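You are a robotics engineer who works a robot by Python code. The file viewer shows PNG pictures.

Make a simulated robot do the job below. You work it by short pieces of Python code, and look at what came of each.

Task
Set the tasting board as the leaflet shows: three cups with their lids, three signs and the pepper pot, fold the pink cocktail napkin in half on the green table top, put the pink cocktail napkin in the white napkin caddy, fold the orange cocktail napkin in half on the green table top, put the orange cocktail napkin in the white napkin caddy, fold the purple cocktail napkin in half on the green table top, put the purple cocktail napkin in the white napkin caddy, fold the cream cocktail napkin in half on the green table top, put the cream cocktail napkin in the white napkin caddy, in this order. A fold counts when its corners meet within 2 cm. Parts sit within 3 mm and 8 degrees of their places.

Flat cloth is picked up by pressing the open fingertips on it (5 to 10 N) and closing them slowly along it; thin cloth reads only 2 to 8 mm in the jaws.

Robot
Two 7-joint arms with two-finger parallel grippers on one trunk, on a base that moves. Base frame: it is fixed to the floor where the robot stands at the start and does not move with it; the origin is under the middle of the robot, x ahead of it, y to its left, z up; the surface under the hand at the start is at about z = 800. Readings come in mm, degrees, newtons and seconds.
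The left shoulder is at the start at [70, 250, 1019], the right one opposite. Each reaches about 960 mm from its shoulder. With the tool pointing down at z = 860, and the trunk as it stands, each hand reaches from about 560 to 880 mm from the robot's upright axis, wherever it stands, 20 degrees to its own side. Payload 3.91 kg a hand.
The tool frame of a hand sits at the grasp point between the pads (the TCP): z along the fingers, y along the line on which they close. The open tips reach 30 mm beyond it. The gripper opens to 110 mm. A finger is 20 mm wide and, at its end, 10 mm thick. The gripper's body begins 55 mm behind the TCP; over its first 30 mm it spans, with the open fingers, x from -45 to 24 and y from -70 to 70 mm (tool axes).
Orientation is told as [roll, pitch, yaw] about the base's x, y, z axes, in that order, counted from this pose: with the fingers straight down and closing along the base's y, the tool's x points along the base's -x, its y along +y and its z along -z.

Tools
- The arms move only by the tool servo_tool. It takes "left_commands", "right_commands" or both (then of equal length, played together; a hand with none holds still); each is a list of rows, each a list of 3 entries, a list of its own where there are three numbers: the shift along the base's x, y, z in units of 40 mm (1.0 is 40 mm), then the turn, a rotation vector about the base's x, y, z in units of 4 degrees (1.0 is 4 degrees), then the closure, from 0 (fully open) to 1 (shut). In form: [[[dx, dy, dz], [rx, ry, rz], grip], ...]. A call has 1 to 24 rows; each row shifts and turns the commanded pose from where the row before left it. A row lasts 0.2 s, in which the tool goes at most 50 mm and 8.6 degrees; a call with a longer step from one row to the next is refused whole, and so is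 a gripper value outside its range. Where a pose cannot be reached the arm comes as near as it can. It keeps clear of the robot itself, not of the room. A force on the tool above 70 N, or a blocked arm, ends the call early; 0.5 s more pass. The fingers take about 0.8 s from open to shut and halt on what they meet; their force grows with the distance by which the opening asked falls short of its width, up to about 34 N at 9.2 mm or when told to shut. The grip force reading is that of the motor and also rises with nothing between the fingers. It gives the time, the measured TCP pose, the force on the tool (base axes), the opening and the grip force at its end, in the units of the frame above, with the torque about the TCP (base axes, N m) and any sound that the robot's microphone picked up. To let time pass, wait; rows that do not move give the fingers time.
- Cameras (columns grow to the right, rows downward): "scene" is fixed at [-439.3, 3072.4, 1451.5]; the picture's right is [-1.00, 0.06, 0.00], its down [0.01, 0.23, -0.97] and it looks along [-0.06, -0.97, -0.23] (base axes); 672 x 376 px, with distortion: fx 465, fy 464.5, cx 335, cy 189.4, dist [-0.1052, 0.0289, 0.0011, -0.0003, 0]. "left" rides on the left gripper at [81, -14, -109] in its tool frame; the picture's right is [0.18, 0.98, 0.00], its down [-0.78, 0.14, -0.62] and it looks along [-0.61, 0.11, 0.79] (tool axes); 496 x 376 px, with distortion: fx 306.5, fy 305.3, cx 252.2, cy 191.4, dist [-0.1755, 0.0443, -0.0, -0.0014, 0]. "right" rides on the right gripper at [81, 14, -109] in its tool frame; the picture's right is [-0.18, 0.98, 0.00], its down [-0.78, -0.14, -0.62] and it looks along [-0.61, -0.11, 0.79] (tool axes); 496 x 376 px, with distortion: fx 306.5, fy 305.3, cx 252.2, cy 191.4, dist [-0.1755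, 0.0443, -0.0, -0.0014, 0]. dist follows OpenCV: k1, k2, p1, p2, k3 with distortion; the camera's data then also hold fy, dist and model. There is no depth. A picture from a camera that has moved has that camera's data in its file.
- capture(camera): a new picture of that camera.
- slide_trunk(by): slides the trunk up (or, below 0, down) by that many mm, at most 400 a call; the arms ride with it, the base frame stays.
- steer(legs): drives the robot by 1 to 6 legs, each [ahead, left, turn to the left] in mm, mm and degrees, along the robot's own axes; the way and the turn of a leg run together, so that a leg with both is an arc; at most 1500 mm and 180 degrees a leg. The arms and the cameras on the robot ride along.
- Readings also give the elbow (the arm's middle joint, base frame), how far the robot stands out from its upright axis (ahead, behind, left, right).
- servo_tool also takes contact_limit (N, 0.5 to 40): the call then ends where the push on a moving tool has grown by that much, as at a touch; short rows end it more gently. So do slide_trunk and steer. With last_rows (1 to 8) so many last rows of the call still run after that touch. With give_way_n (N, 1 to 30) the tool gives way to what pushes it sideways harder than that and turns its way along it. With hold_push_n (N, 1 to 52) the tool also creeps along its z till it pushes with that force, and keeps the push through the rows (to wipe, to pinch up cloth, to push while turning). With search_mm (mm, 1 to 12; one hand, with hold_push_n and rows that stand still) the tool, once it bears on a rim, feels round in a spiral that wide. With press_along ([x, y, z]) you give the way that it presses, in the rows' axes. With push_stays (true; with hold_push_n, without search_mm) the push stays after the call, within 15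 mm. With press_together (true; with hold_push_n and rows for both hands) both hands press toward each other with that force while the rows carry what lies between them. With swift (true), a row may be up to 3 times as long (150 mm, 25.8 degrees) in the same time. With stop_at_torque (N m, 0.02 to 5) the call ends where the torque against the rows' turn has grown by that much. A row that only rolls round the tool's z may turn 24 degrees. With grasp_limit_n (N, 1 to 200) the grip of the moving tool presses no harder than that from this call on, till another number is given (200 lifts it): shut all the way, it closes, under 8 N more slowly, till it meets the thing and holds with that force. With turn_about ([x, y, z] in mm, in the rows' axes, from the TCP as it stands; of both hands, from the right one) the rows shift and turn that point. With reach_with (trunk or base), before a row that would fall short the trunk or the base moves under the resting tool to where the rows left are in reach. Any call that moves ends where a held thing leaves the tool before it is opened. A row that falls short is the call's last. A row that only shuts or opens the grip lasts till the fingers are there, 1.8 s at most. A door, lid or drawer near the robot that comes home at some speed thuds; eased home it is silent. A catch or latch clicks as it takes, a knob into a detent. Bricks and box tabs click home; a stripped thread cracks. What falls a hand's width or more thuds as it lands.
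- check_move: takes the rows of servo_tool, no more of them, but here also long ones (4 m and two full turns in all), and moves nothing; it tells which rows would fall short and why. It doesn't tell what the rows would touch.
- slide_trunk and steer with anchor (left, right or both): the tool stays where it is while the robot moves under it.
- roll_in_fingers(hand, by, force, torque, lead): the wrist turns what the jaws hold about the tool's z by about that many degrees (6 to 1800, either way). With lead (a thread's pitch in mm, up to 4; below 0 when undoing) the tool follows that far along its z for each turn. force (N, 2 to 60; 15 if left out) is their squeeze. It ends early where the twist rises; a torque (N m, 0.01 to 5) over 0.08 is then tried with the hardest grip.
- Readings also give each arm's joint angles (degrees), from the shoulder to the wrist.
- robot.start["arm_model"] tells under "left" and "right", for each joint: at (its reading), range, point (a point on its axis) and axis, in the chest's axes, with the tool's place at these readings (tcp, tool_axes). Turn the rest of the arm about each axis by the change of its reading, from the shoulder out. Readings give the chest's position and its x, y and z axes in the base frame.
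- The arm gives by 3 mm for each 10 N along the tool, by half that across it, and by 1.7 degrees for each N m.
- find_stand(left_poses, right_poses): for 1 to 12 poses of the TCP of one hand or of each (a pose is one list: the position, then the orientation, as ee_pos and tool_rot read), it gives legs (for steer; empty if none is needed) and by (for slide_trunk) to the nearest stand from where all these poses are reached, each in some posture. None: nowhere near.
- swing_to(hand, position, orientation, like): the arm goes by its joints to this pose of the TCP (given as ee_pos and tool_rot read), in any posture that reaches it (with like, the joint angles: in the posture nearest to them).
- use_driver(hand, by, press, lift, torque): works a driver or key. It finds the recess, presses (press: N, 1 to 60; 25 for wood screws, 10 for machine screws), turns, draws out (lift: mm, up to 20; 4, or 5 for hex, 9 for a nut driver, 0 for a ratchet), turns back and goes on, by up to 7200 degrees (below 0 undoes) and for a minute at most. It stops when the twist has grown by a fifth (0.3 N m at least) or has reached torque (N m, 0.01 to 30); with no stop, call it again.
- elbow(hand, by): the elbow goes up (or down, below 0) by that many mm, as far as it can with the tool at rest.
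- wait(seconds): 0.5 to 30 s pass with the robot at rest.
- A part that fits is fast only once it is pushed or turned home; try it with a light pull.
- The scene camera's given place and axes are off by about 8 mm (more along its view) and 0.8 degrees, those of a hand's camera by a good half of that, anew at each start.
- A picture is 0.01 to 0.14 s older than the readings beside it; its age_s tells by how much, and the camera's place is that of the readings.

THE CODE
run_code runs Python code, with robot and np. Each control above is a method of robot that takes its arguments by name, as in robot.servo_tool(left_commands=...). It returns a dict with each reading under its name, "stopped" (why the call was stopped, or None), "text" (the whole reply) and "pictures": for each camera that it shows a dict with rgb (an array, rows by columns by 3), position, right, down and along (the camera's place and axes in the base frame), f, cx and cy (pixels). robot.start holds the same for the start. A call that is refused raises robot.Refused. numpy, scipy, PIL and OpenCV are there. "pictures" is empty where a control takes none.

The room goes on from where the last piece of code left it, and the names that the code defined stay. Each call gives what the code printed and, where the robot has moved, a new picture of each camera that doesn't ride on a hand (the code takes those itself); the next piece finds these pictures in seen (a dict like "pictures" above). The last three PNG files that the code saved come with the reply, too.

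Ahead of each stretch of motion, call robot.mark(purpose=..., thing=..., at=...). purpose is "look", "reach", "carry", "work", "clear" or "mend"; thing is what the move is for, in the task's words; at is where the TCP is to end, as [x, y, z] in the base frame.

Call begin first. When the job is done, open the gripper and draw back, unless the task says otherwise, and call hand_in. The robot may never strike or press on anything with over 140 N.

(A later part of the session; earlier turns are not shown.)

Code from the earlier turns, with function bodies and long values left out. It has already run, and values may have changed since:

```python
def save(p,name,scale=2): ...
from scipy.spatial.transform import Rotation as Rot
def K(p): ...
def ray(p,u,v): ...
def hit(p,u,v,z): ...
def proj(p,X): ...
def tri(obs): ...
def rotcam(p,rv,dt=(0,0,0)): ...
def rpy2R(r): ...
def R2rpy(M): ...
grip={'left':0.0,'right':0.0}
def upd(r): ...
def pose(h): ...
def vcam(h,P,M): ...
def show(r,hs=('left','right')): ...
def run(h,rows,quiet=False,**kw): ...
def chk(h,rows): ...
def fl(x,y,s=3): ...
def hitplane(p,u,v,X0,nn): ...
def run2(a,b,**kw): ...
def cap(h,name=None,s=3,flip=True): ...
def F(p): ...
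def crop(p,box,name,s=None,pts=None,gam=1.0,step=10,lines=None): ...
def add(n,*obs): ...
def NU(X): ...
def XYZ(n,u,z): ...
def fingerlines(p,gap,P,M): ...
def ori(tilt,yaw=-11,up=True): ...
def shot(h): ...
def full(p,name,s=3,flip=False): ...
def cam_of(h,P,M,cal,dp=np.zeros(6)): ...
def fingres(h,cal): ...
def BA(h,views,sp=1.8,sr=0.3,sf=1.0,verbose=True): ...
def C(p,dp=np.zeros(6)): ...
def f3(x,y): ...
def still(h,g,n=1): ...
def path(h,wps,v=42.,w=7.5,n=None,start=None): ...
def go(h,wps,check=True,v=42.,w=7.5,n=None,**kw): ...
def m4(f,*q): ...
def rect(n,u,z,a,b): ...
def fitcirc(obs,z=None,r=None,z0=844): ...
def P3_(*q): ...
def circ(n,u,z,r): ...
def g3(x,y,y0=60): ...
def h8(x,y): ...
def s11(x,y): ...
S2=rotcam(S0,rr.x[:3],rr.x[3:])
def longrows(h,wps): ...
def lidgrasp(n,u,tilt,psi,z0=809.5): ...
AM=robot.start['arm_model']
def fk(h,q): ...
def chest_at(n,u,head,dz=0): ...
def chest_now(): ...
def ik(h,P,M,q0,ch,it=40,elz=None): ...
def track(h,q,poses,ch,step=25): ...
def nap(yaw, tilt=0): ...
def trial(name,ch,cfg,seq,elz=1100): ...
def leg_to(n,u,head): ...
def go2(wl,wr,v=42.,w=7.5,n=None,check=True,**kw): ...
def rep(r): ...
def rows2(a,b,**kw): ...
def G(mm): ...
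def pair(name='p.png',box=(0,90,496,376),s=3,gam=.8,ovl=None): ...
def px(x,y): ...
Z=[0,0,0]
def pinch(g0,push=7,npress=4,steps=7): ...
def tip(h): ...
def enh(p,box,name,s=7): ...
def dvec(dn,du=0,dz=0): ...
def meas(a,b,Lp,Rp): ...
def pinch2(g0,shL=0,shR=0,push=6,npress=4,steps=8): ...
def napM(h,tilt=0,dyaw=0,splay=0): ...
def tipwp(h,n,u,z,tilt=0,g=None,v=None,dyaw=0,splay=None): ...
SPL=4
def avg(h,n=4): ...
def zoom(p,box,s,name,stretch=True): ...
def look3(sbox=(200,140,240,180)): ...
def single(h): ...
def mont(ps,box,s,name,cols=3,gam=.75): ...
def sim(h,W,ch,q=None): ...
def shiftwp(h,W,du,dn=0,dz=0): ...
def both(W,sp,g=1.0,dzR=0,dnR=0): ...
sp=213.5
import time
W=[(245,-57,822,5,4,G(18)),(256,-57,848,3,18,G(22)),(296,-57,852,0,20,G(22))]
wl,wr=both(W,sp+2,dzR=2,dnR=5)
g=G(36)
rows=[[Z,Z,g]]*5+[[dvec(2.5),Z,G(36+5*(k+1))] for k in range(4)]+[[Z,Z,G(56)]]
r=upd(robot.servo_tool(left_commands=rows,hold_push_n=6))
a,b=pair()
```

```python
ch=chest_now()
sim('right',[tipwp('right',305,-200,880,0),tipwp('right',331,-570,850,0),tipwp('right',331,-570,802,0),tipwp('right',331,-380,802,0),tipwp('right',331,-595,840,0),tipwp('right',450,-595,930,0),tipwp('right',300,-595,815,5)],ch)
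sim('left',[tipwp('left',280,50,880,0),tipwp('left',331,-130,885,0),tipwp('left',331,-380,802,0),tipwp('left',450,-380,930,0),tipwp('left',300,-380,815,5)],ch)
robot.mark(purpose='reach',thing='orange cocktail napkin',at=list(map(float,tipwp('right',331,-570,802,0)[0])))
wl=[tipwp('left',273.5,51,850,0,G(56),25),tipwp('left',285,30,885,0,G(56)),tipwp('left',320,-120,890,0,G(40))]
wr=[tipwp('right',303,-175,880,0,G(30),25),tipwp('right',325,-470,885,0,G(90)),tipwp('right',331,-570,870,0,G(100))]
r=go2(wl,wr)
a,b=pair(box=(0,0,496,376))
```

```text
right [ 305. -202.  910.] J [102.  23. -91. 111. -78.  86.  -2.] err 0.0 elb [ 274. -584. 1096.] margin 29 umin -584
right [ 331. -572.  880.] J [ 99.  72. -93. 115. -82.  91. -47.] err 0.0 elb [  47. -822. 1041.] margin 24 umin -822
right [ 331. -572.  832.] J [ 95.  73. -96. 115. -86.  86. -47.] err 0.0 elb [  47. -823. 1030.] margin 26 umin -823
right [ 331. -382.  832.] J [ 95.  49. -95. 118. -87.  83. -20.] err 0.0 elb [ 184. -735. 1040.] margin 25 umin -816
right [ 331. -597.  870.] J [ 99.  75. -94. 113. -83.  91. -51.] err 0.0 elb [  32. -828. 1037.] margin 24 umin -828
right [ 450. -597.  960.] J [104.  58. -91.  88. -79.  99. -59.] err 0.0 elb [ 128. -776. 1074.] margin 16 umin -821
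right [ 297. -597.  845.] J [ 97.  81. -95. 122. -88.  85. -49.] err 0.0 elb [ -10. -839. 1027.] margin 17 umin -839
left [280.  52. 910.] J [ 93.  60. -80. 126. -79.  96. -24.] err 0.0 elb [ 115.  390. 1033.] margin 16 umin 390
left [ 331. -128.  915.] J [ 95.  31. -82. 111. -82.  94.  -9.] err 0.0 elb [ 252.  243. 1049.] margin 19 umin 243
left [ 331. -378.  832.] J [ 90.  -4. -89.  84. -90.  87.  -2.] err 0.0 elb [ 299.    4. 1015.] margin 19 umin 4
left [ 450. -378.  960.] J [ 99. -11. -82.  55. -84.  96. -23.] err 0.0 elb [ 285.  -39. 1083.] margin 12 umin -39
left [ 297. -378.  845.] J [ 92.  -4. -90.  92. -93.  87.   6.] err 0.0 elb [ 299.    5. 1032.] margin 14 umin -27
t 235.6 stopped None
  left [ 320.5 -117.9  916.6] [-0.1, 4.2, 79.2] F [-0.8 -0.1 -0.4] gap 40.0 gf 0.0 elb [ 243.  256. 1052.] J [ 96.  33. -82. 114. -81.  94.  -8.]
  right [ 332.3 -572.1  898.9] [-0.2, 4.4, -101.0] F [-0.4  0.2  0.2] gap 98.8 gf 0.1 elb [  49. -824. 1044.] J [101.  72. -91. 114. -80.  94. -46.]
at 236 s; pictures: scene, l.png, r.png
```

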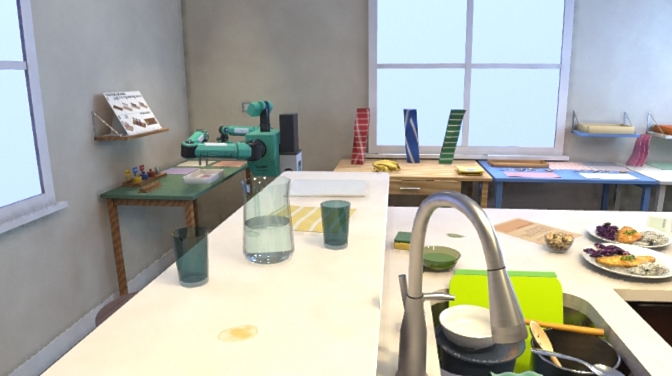

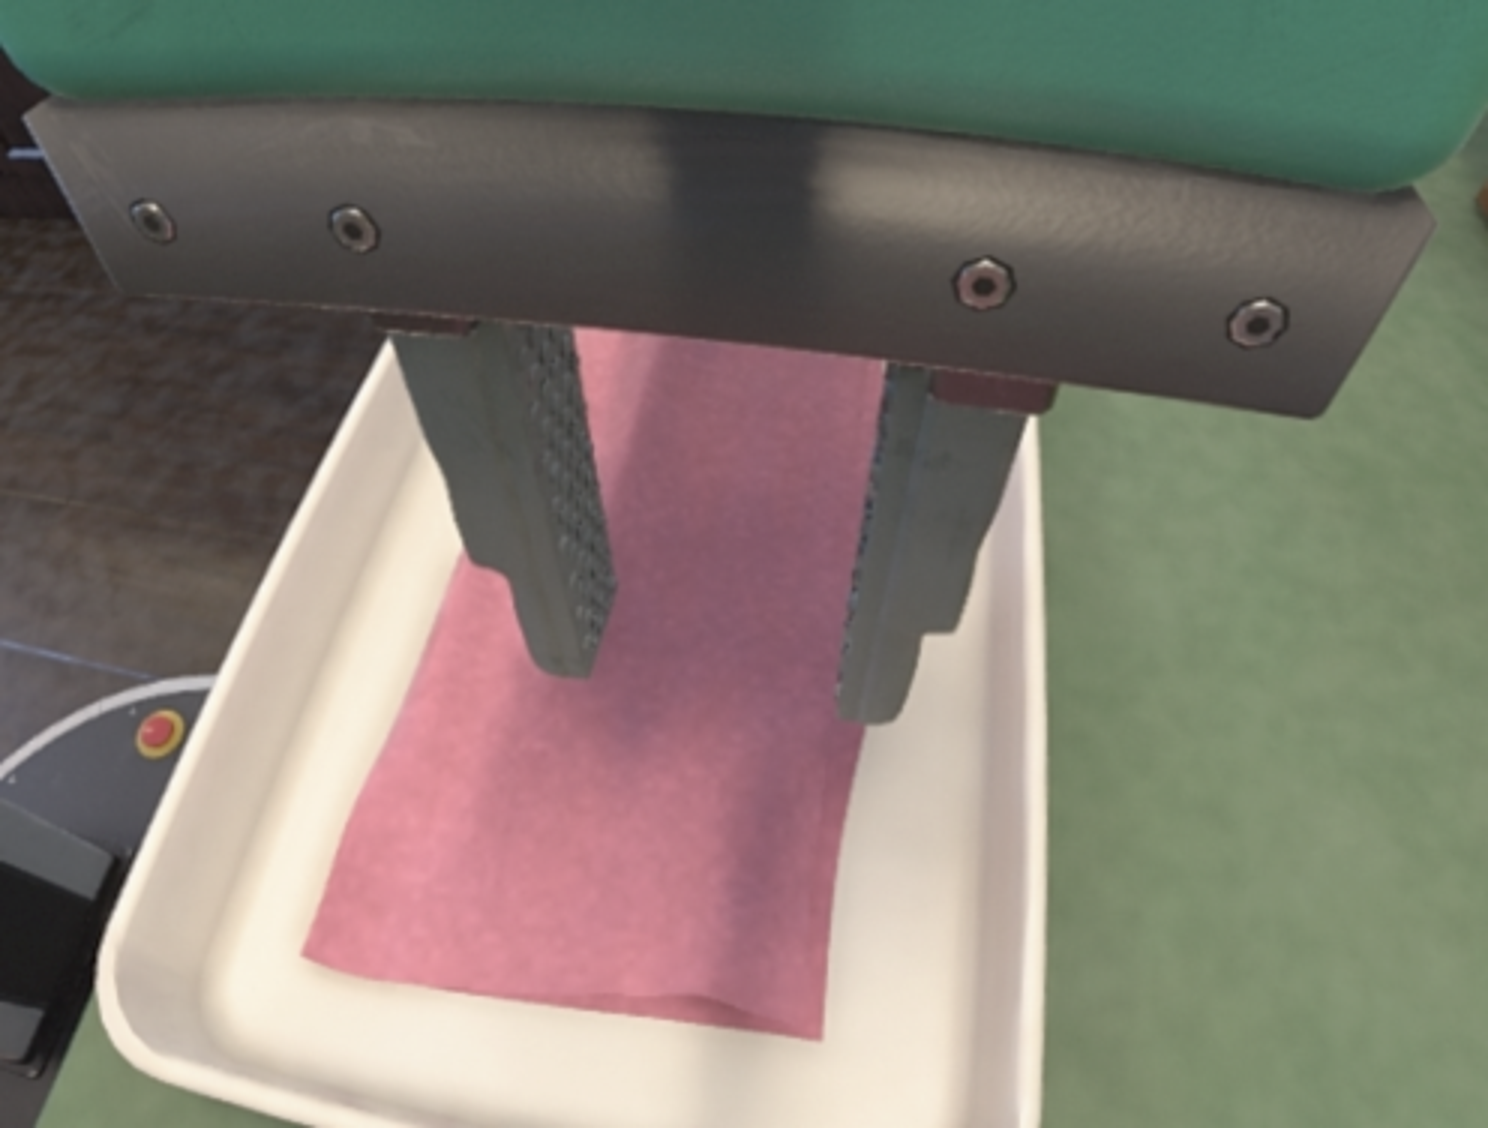

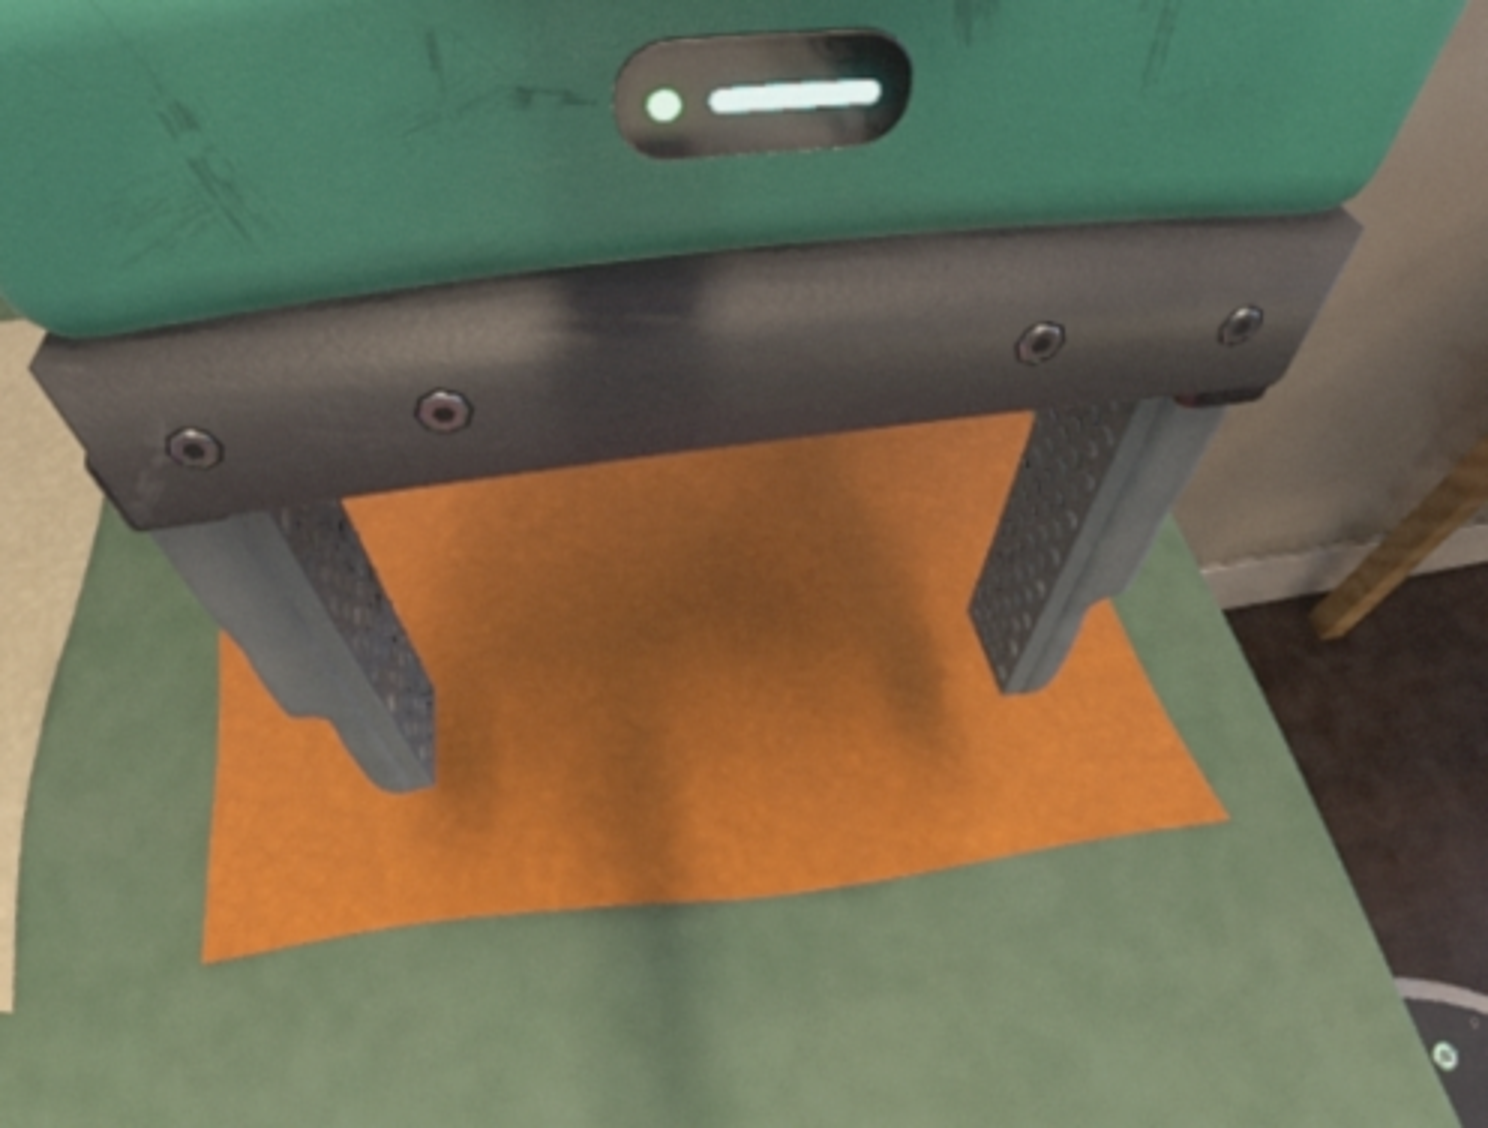

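```python
meas(a,b,[],[('NL',(1229,819-270),799),('FL',(202,964-270),799),('mid',(720,901-270),799),('q1',(430,924-270),799),('q3',(1000,858-270),799)])
g=G(100)
r=go('right',[tipwp('right',331,-571,825,0,g,25),tipwp('right',331,-571,805.5,0,g,10)])
robot.mark(purpose='work',thing='slide the orange cocktail napkin into reach',at=list(map(float,tipwp('right',331,-376,802,0)[0])))
st=[6,12,18]+[20.5]*6+[18,12,6]
rows=[[Z,Z,g]]*4+[[dvec(0,d),Z,g] for d in st]
print(sum(st))
r=upd(robot.servo_tool(right_commands=rows,hold_push_n=5));rep(r)
a,b=pair()
print(tip('right'))
```

```text
R NL [ 204.8 -543.4  799. ]
R FL [ 457.6 -550.5  799. ]
R mid [ 334.6 -549.3  799. ]
R q1 [ 401.9 -553.9  799. ]
R q3 [ 267.  -546.9  799. ]
t 237.2 stopped None
  right [215.4, -625.1, 835.5] [-0.2, 4.0, -101.0] F [0.0, 0.4, 0.2] T [-0.05, -0.02, 0.0] gap 98.8 gf 0.1
  NU [ 330.7 -572.5  835.5] elbow [  46.3 -825.5 1030.1] J [95.2, 72.7, -94.8, 115.9, -85.6, 86.9, -46.5] rows 6
195.0
t 240.9 stopped None
  left [ 320.1 -117.8  916.9] [-0.1, 4.2, 79.2] F [ 0.  -0.2 -0.2] gap 40.0 gf 0.0 elb [ 242.  256. 1054.] J [ 95.  34. -82. 114. -81.  94.  -8.]
  right [ 330.1 -378.5  831.8] [0.3, 3.6, -101.6] F [-0.3 -5.7  6.8] gap 98.8 gf 0.4 elb [ 188. -733. 1029.] J [ 92.  48. -92. 119. -88.  86. -18.]
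[ 330.3 -376.6  801.9]
at 241 s; pictures: scene, l.png, r.png
```

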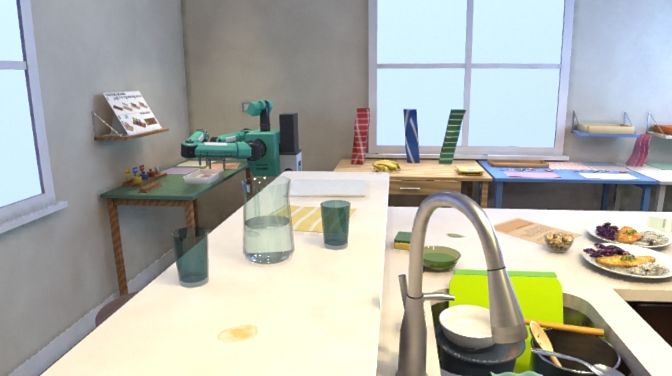

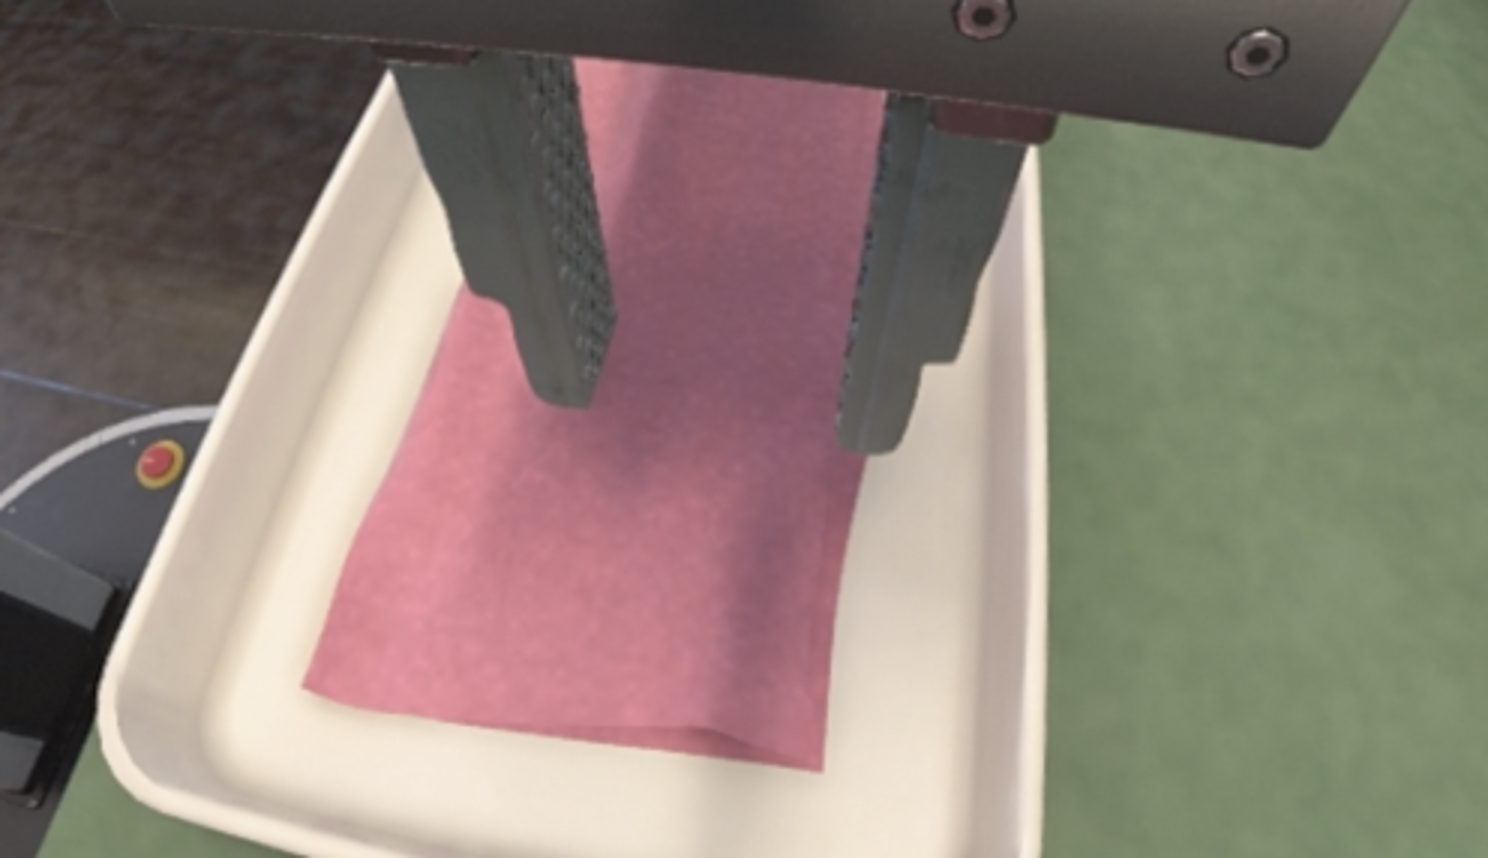

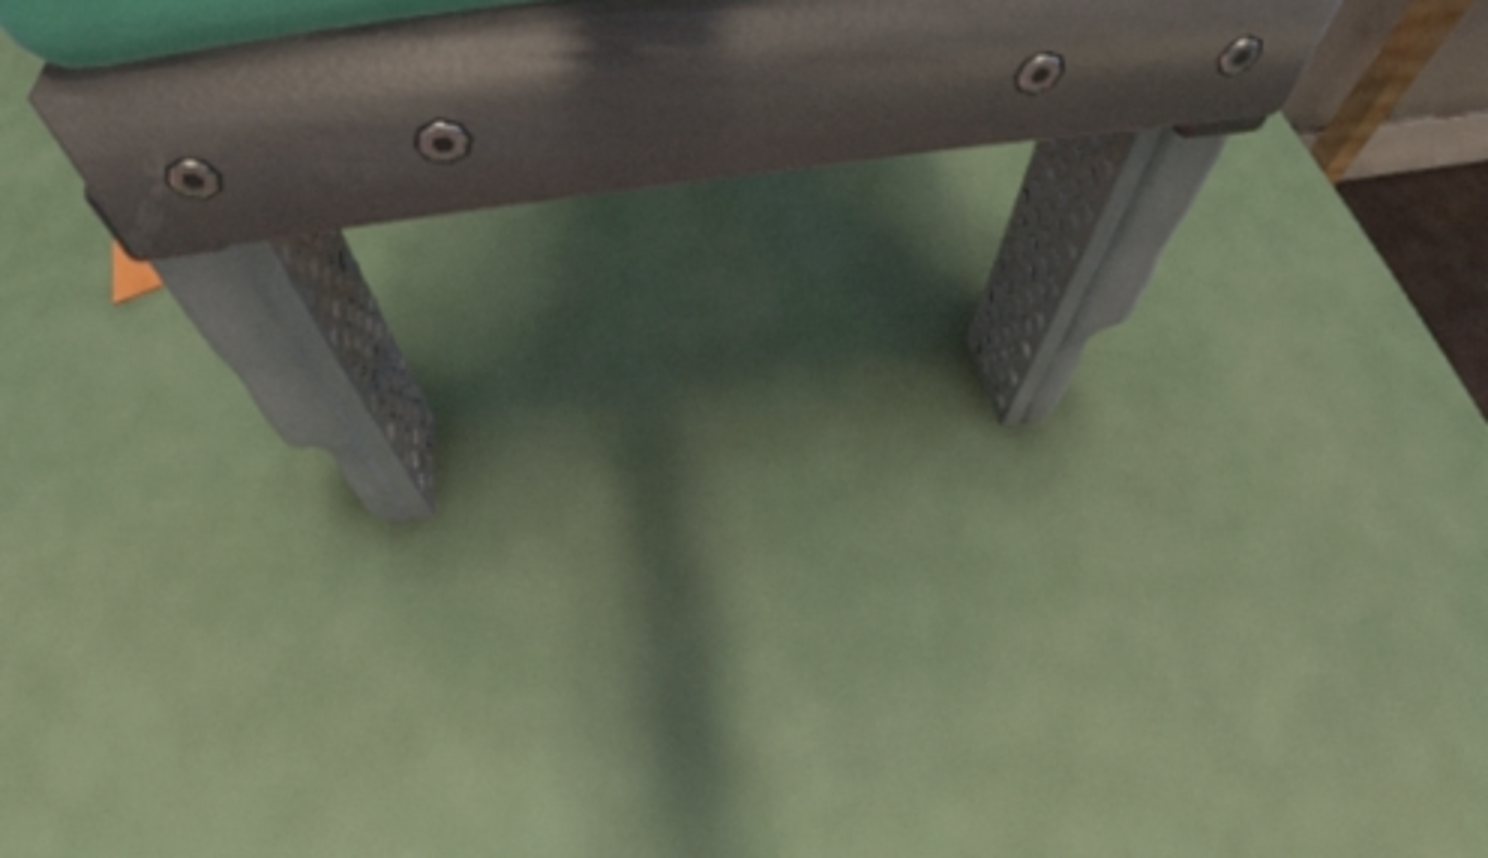

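```python
meas(a,b,[],[('FL',(112,302),799),('e',(160,286),799),('e2',(112,245),799)])
sc=avg('scene',6);q=dict(S2);q['rgb']=sc['rgb'].round().astype(np.uint8)
pts=[XYZ(n,u,799) for n in(205,457) for u in(-400,-450,-500,-550,-700,-750,-800)]
f=crop(q,(190,150,256,185),'s.png',s=20,pts=proj(S2,np.array(pts)),gam=.8)
```

```text
R FL [ 450.7 -426.4  799. ]
R e [ 440.  -428.6  799. ]
R e2 [ 454.1 -442.3  799. ]
s.png origin 190 150 scale 20
at 241 s; pictures: s.png
```

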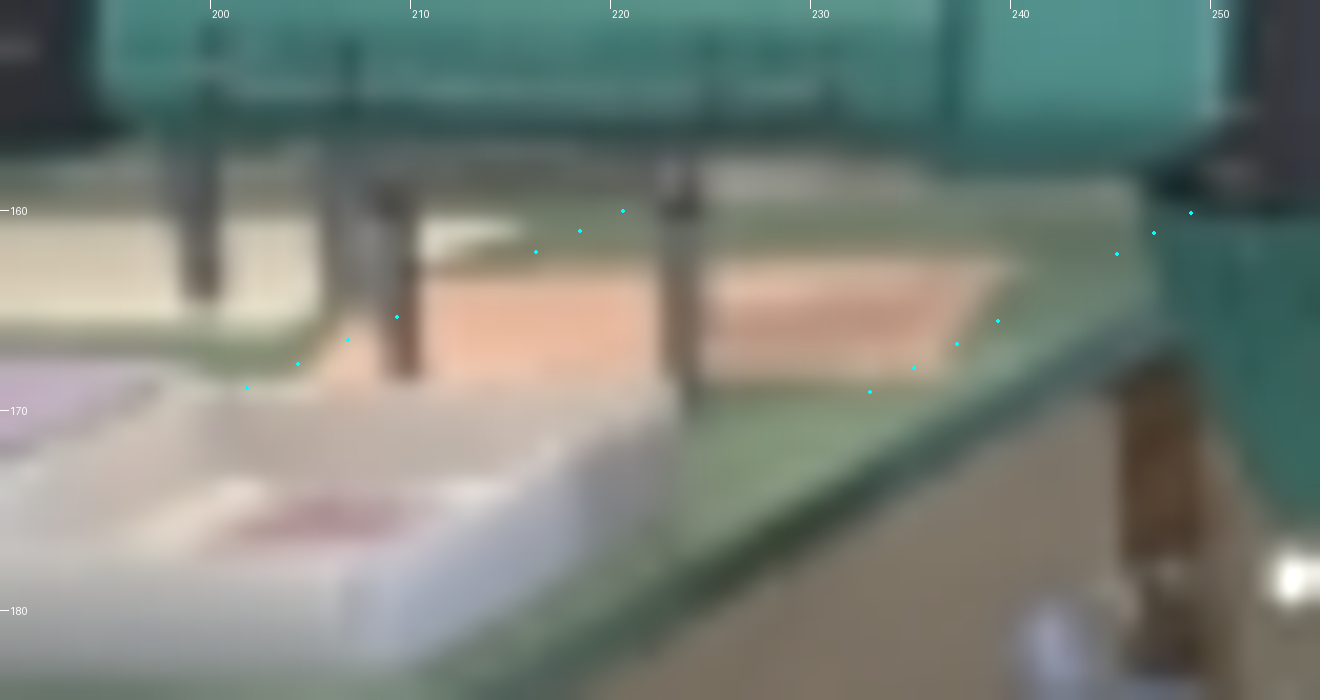

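```python
def napwp(h,c,ang,sp,z,tilt=0,g=None,v=None,dn=0):
    # c: centre between the tips (n,u); ang: turn of the crease line about z; dn: shift across the crease
    s=1 if h=='left' else -1;a=np.radians(ang);nn=np.array([np.cos(a),np.sin(a)]);uu=np.array([-np.sin(a),np.cos(a)])
    p=np.array(c,float)+s*sp/2*uu+dn*nn
    M=Rot.from_euler('z',ang,degrees=True).as_matrix()@napM(h,tilt,0,SPL)
    return (XYZ(p[0],p[1],z)-30*M[:,2],M,g,v)
ch=chest_now();c=(352,-572.5)
for h in('left','right'):
    sim(h,[napwp(h,c,11,216,870),napwp(h,c,11,216,802),napwp(h,c,11,216,940),napwp(h,(440,-420),0,216,930),napwp(h,(290,-400),0,216,815,8)],ch)
print(AM['left']['range'])
```

```text
left [ 331. -464.  900.] J [ 96. -17. -86.  67. -85.  90.   6.] err 0.0 elb [ 275.  -86. 1062.] margin 6 umin -86
left [ 331. -464.  832.] J [ 91. -17. -91.  69. -89.  85.   6.] err 0.0 elb [ 278.  -84. 1026.] margin 6 umin -85
left [ 331. -464.  970.] J [102. -18. -82.  64. -82.  95.   4.] err 0.0 elb [ 267.  -91. 1099.] margin 5 umin -91
left [ 440. -310.  960.] J [ 99.   1. -82.  70. -83.  97. -20.] err 0.0 elb [ 297.   38. 1082.] margin 7 umin -73
left [ 286. -290.  845.] J [ 92.   8. -90. 108. -96.  87.   9.] err 0.0 elb [ 299.   92. 1035.] margin 20 umin 51
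right [ 373. -681.  900.] J [ 97.  74. -89.  98. -83.  97. -76.] err 0.0 elb [  34. -828. 1037.] margin 18 umin -828
right [ 373. -681.  832.] J [ 92.  75. -92.  99. -86.  89. -76.] err 0.0 elb [  31. -830. 1023.] margin 21 umin -830
right [ 373. -681.  970.] J [103.  72. -85.  95. -80. 105. -75.] err 0.0 elb [  45. -823. 1053.] margin 10 umin -830
right [ 440. -530.  960.] J [101.  54. -87.  93. -79.  99. -49.] err 0.0 elb [ 151. -761. 1070.] margin 11 umin -817
right [ 286. -510.  845.] J [ 93.  73. -91. 130. -93.  83. -32.] err 0.0 elb [  44. -825. 1026.] margin 14 umin -825
[[-66.0, 170.0], [-23.0, 147.0], [-147.0, 147.0], [2.0, 144.0], [-164.0, 164.0], [-115.0, 115.0], [-172.0, 172.0]]
at 241 s; pictures: none, as the robot has not moved
```

```python
robot.mark(purpose='reach',thing='orange cocktail napkin',at=list(map(float,napwp('left',c,11,216,802)[0])))
g=G(40)
wl=[tipwp('left',321,-130,890,0,g,12),napwp('left',c,11,218,875,0,g)]
wr=[tipwp('right',331,-385,830,0,G(95),28),napwp('right',c,11,218,875,0,g)]
r=go2(wl,wr)
a,b=pair()
```

```text
t 243.6 stopped None
  left [ 331.6 -463.5  905.1] [-0.2, 3.8, 90.0] F [-0.5 -0.2 -0.5] gap 40.0 gf 0.1 elb [ 276.  -83. 1066.] J [ 97. -17. -86.  69. -85.  91.   6.]
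  right [ 373.4 -681.   902.7] [-0.5, 4.3, -89.7] F [-0.2  0.4  0. ] gap 39.6 gf 0.1 elb [  35. -830. 1036.] J [ 98.  74. -88.  99. -82.  98. -76.]
at 244 s; pictures: scene, l.png, r.png
```

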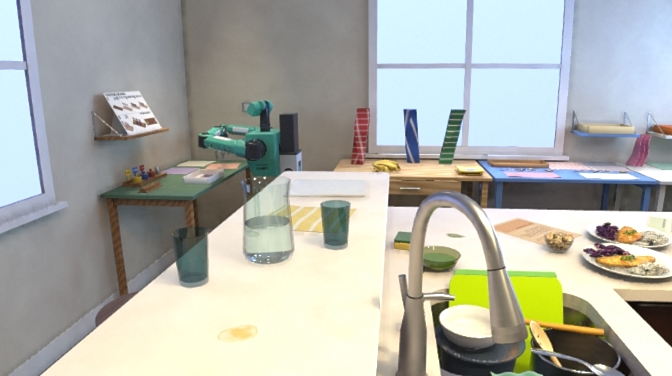

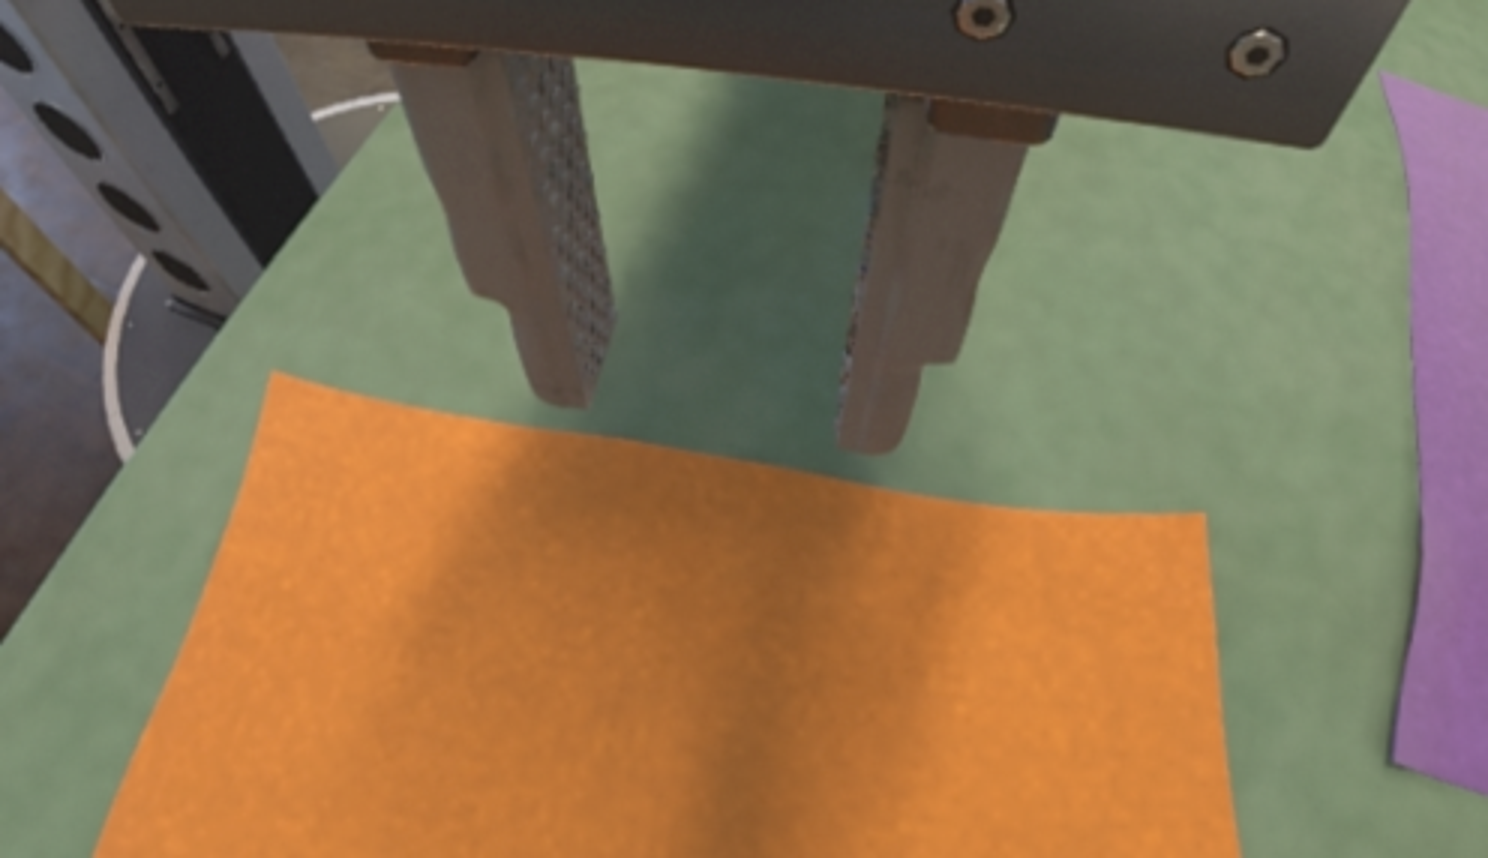

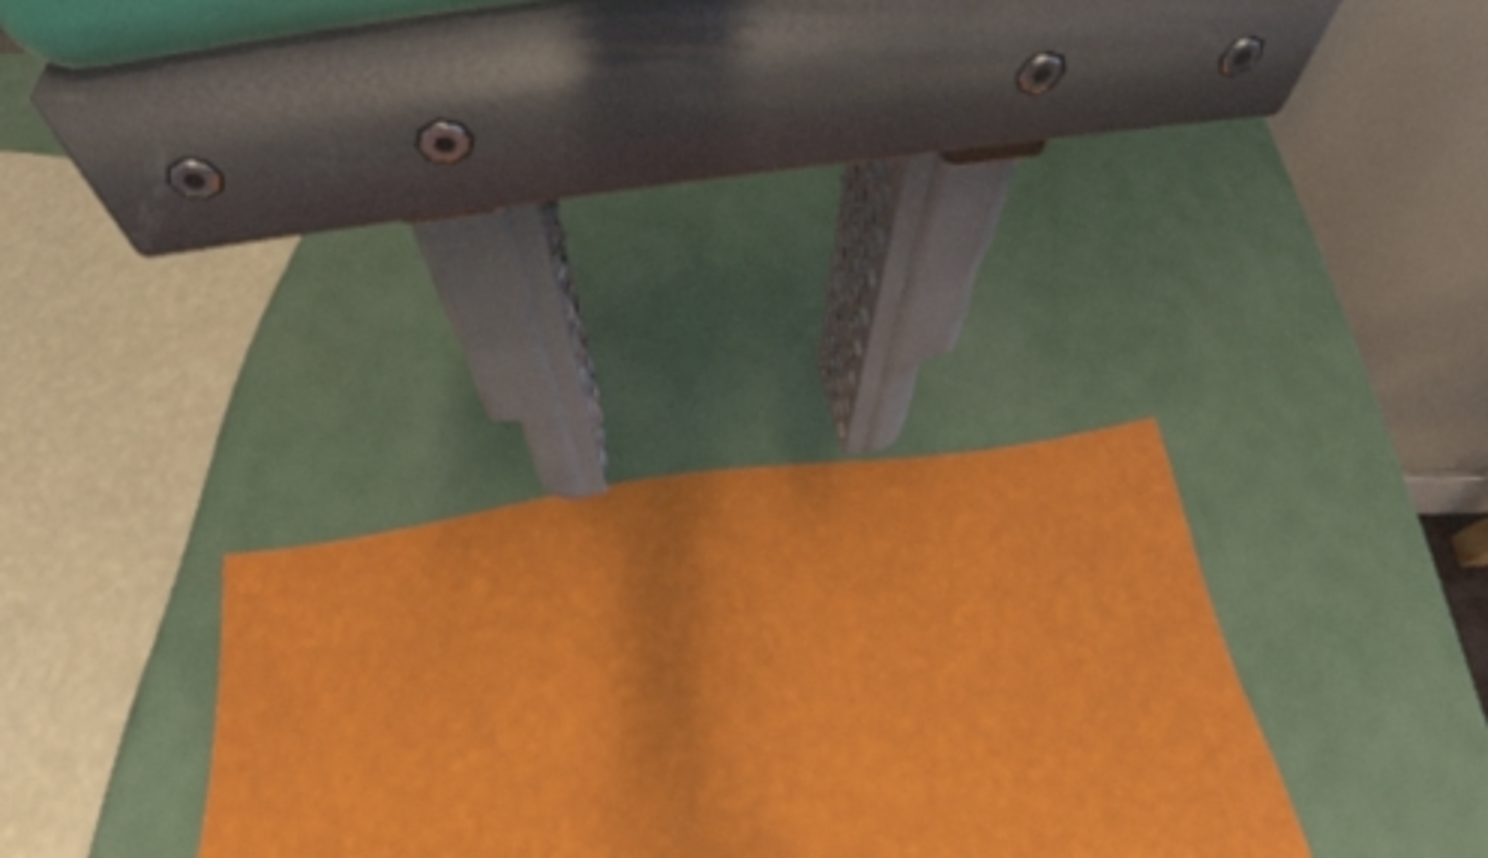

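```python
def corners(a,b,NLp,FLp,NRp,FRp,mL,mR,z=799):
    ca,cb=C(a),C(b)
    P=[NU(hit(ca,*px(*q),z))[:2] for q in(NLp,FLp,mL)]+[NU(hit(cb,*px(*q),z))[:2] for q in(NRp,FRp,mR)]
    NL,FL,ML,NR,FR,MR=P
    print('NL',NL,'FL',FL,'NR',NR,'FR',FR,'sides',np.linalg.norm(FL-NL).round(1),np.linalg.norm(FR-NR).round(1),np.linalg.norm(NL-NR).round(1),np.linalg.norm(FL-FR).round(1))
    mLn,mRn=(NL+FL)/2,(NR+FR)/2;d=mLn-mRn;ang=np.degrees(np.arctan2(-d[0],d[1]))
    print('mid L',mLn,'edge',ML,'mid R',mRn,'edge',MR,'angle',ang.round(1),'len',np.linalg.norm(d).round(1))
    return mLn,mRn,ang
mL,mR,ang=corners(a,b,(272,371),(1205,514),(1155,419),(225,555),(720,456),(720,470))
```

```text
NL [ 198.4 -470.6] FL [ 443.5 -422.2] NR [ 252.4 -717.1] FR [ 496.6 -670.3] sides 249.8 248.6 252.3 253.8
mid L [ 320.9 -446.4] edge [ 323.5 -448.2] mid R [ 374.5 -693.7] edge [ 371.8 -700.3] angle 12.2 len 253.0
at 244 s; pictures: none, as the robot has not moved
```

```python
c=(348.1,-572);ang=12.2;sp=214;g=G(40)
r=go2([napwp('left',c,ang,sp,822,0,g,26,dn=-3),napwp('left',c,ang,sp,803,0,g,10,dn=-3)],[napwp('right',c,ang,sp,824,0,g,26,dn=-3),napwp('right',c,ang,sp,805,0,g,10,dn=-3)])
r=pinch2(40,0,0,push=7,npress=4,steps=7)
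a,b=pair()
print(tip('left'),tip('right'))
```

```text
t 245.8 stopped None
  left [ 321.3 -465.2  832.1] [0.0, 4.2, 91.0] F [-0.5 -0.1 -0.5] gap 40.0 gf 0.0 elb [ 279.  -80. 1028.] J [ 92. -16. -91.  72. -89.  85.  10.]
  right [ 366.7 -678.7  835.1] [-0.1, 3.8, -88.6] F [-0.3  0.3  0.3] gap 39.6 gf 0.0 elb [  24. -833. 1020.] J [ 91.  76. -90. 102. -86.  90. -76.]
t 254.6 stopped None
  left [ 319.6 -466.3  830.1] [0.3, 4.0, 91.3] F [-3.6 -0.3  6.4] gap 1.9 gf 33.4 elb [ 279.  -82. 1026.] J [ 91. -17. -91.  71. -89.  85.  10.]
  right [ 366.3 -678.3  833. ] [0.1, 3.9, -88.7] F [-1.   2.1  7. ] gap 2.2 gf 14.4 elb [  25. -832. 1019.] J [ 91.  76. -90. 101. -86.  90. -76.]
[ 319.9 -468.4  800.2] [ 366.  -676.3  803.1]
at 255 s; pictures: scene, l.png, r.png
```

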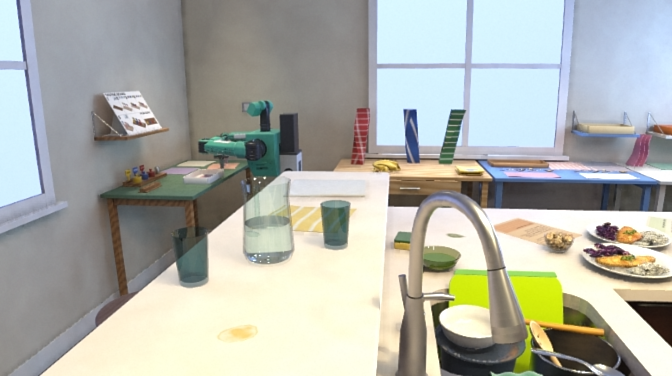

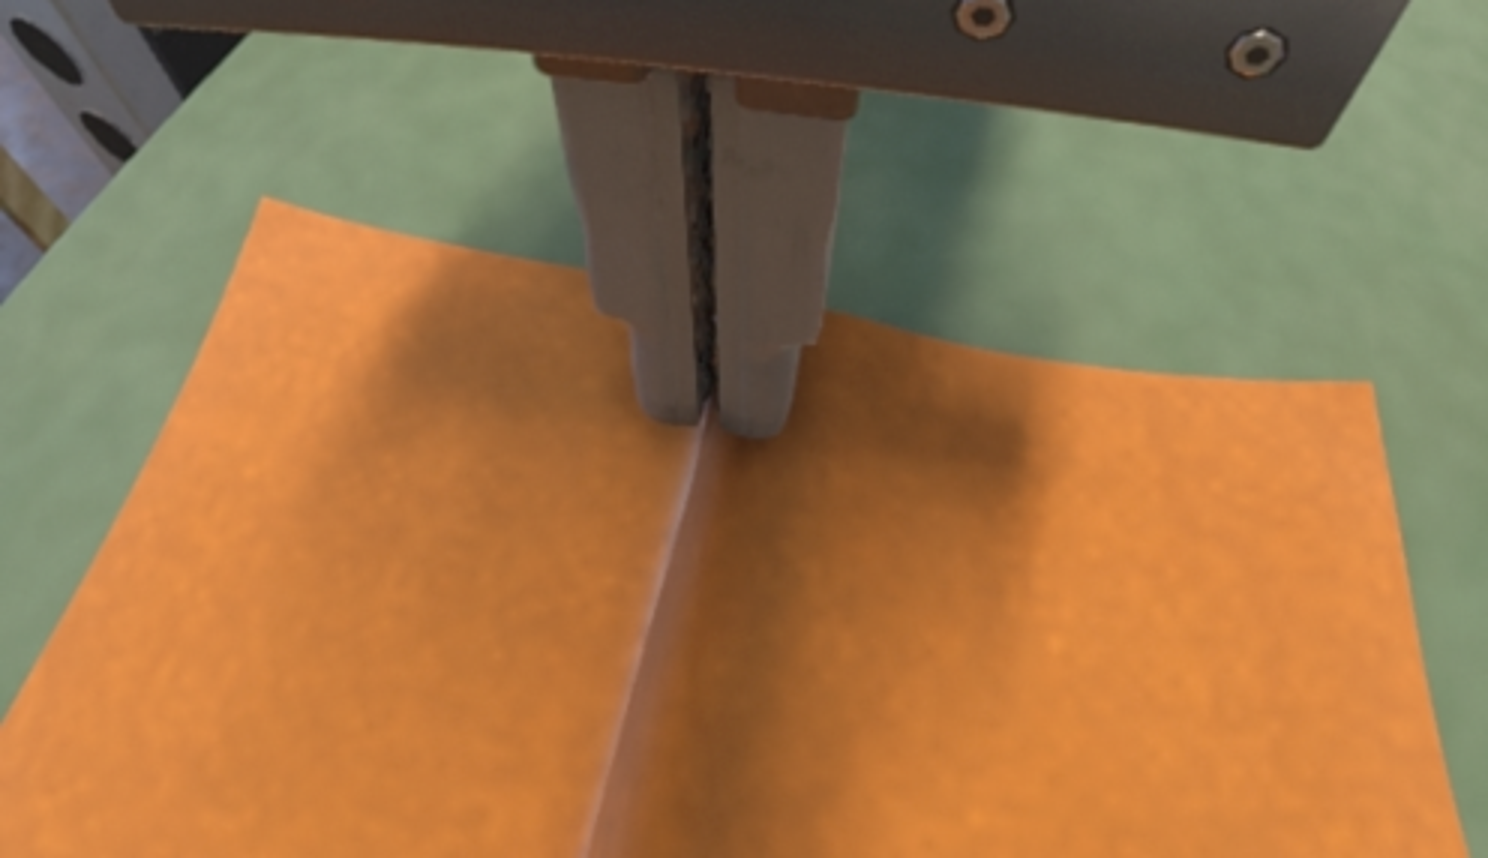

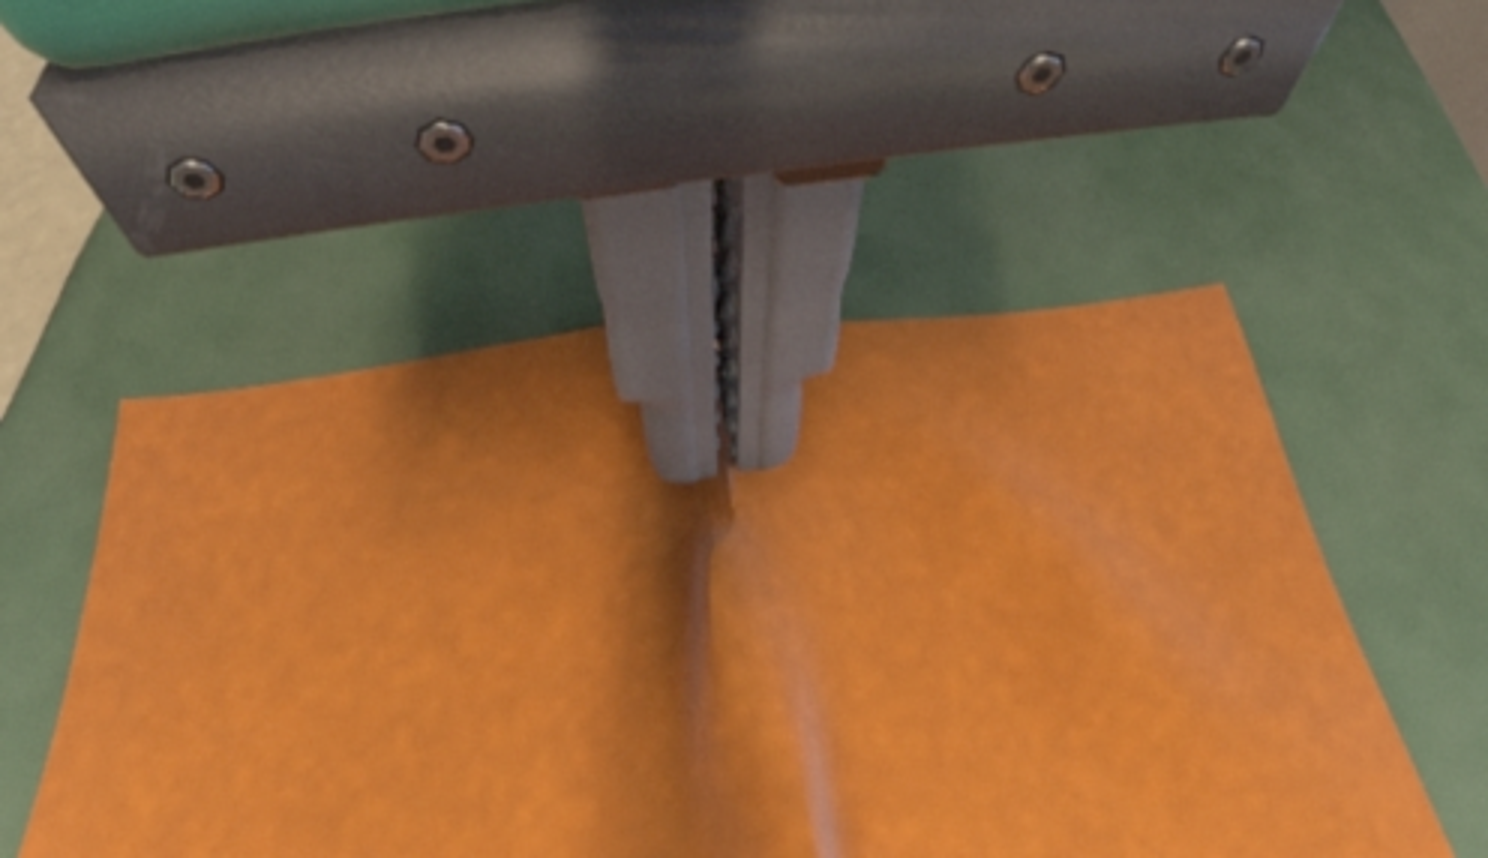

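```python
def halves(a,b,NLp,FLp,NRp,FRp,ang,z=799):
    ca,cb=C(a),C(b);nn=np.array([np.cos(np.radians(ang)),np.sin(np.radians(ang))]);uu=np.array([-nn[1],nn[0]])
    for nm,cam,q,h in(('NL',ca,NLp,'left'),('FL',ca,FLp,'left'),('NR',cb,NRp,'right'),('FR',cb,FRp,'right')):
        p=NU(hit(cam,*px(*q),z))[:2];d=p-tip(h)[:2];print(nm,p,'across',(d@nn).round(1),'along',(d@uu).round(1))
halves(a,b,(262,196),(1372,382),(1224,284),(121,399),ang)
```

```text
NL [ 214.2 -464.1] across -102.5 along 26.5
FL [ 430.1 -426.4] across 116.5 along 17.7
NR [ 261.6 -713.3] across -109.9 along -14.1
FR [ 483.1 -676. ] across 114.6 along -24.5
at 255 s; pictures: none, as the robot has not moved
```

```python
robot.mark(purpose='work',thing='fold the orange cocktail napkin',at=list(map(float,tipwp('left',295,-262,813,10)[0])))
c0=(tip('left')[:2]+tip('right')[:2])/2;sp=float(np.linalg.norm(tip('left')[:2]-tip('right')[:2]))+0.5;print(c0,sp)
def both2(W,sp,dzR=2):
    # W rows: (n,u,ang,z,tilt,v[,g])
    wl=[napwp('left',w[:2],w[2],sp,w[3],w[4],w[6] if len(w)>6 else 1.0,w[5]) for w in W]
    wr=[napwp('right',w[:2],w[2],sp,w[3]+dzR,w[4],w[6] if len(w)>6 else 1.0,w[5]) for w in W]
    return wl,wr
W=[(c0[0],c0[1],12.4,830,0,14),(c0[0],c0[1],12.4,915,0,26),(c0[0]+10,c0[1]+15,11,945,0,26),(440,-400,2,945,0,28),(458,-370,0,936,0,18)]
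r=go2(*both2(W,sp))
time.sleep(0.7)
a,b=pair()
```

```text
[ 342.9 -572.3] 213.43463816424978
t 258.6 stopped None
  left [ 459.9 -261.4  961.9] [-0.1, 4.0, 79.2] F [-0.4 -1.3 -0.4] gap 1.9 gf 33.3 elb [ 295.   80. 1082.] J [ 99.   7. -82.  73. -83.  97. -22.]
  right [ 458.4 -479.   964.6] [0.1, 4.3, -100.8] F [-0.4  1.   0.2] gap 2.2 gf 13.9 elb [ 185. -732. 1070.] J [100.  48. -84.  92. -80. 100. -44.]
at 259 s; pictures: scene, l.png, r.png
```

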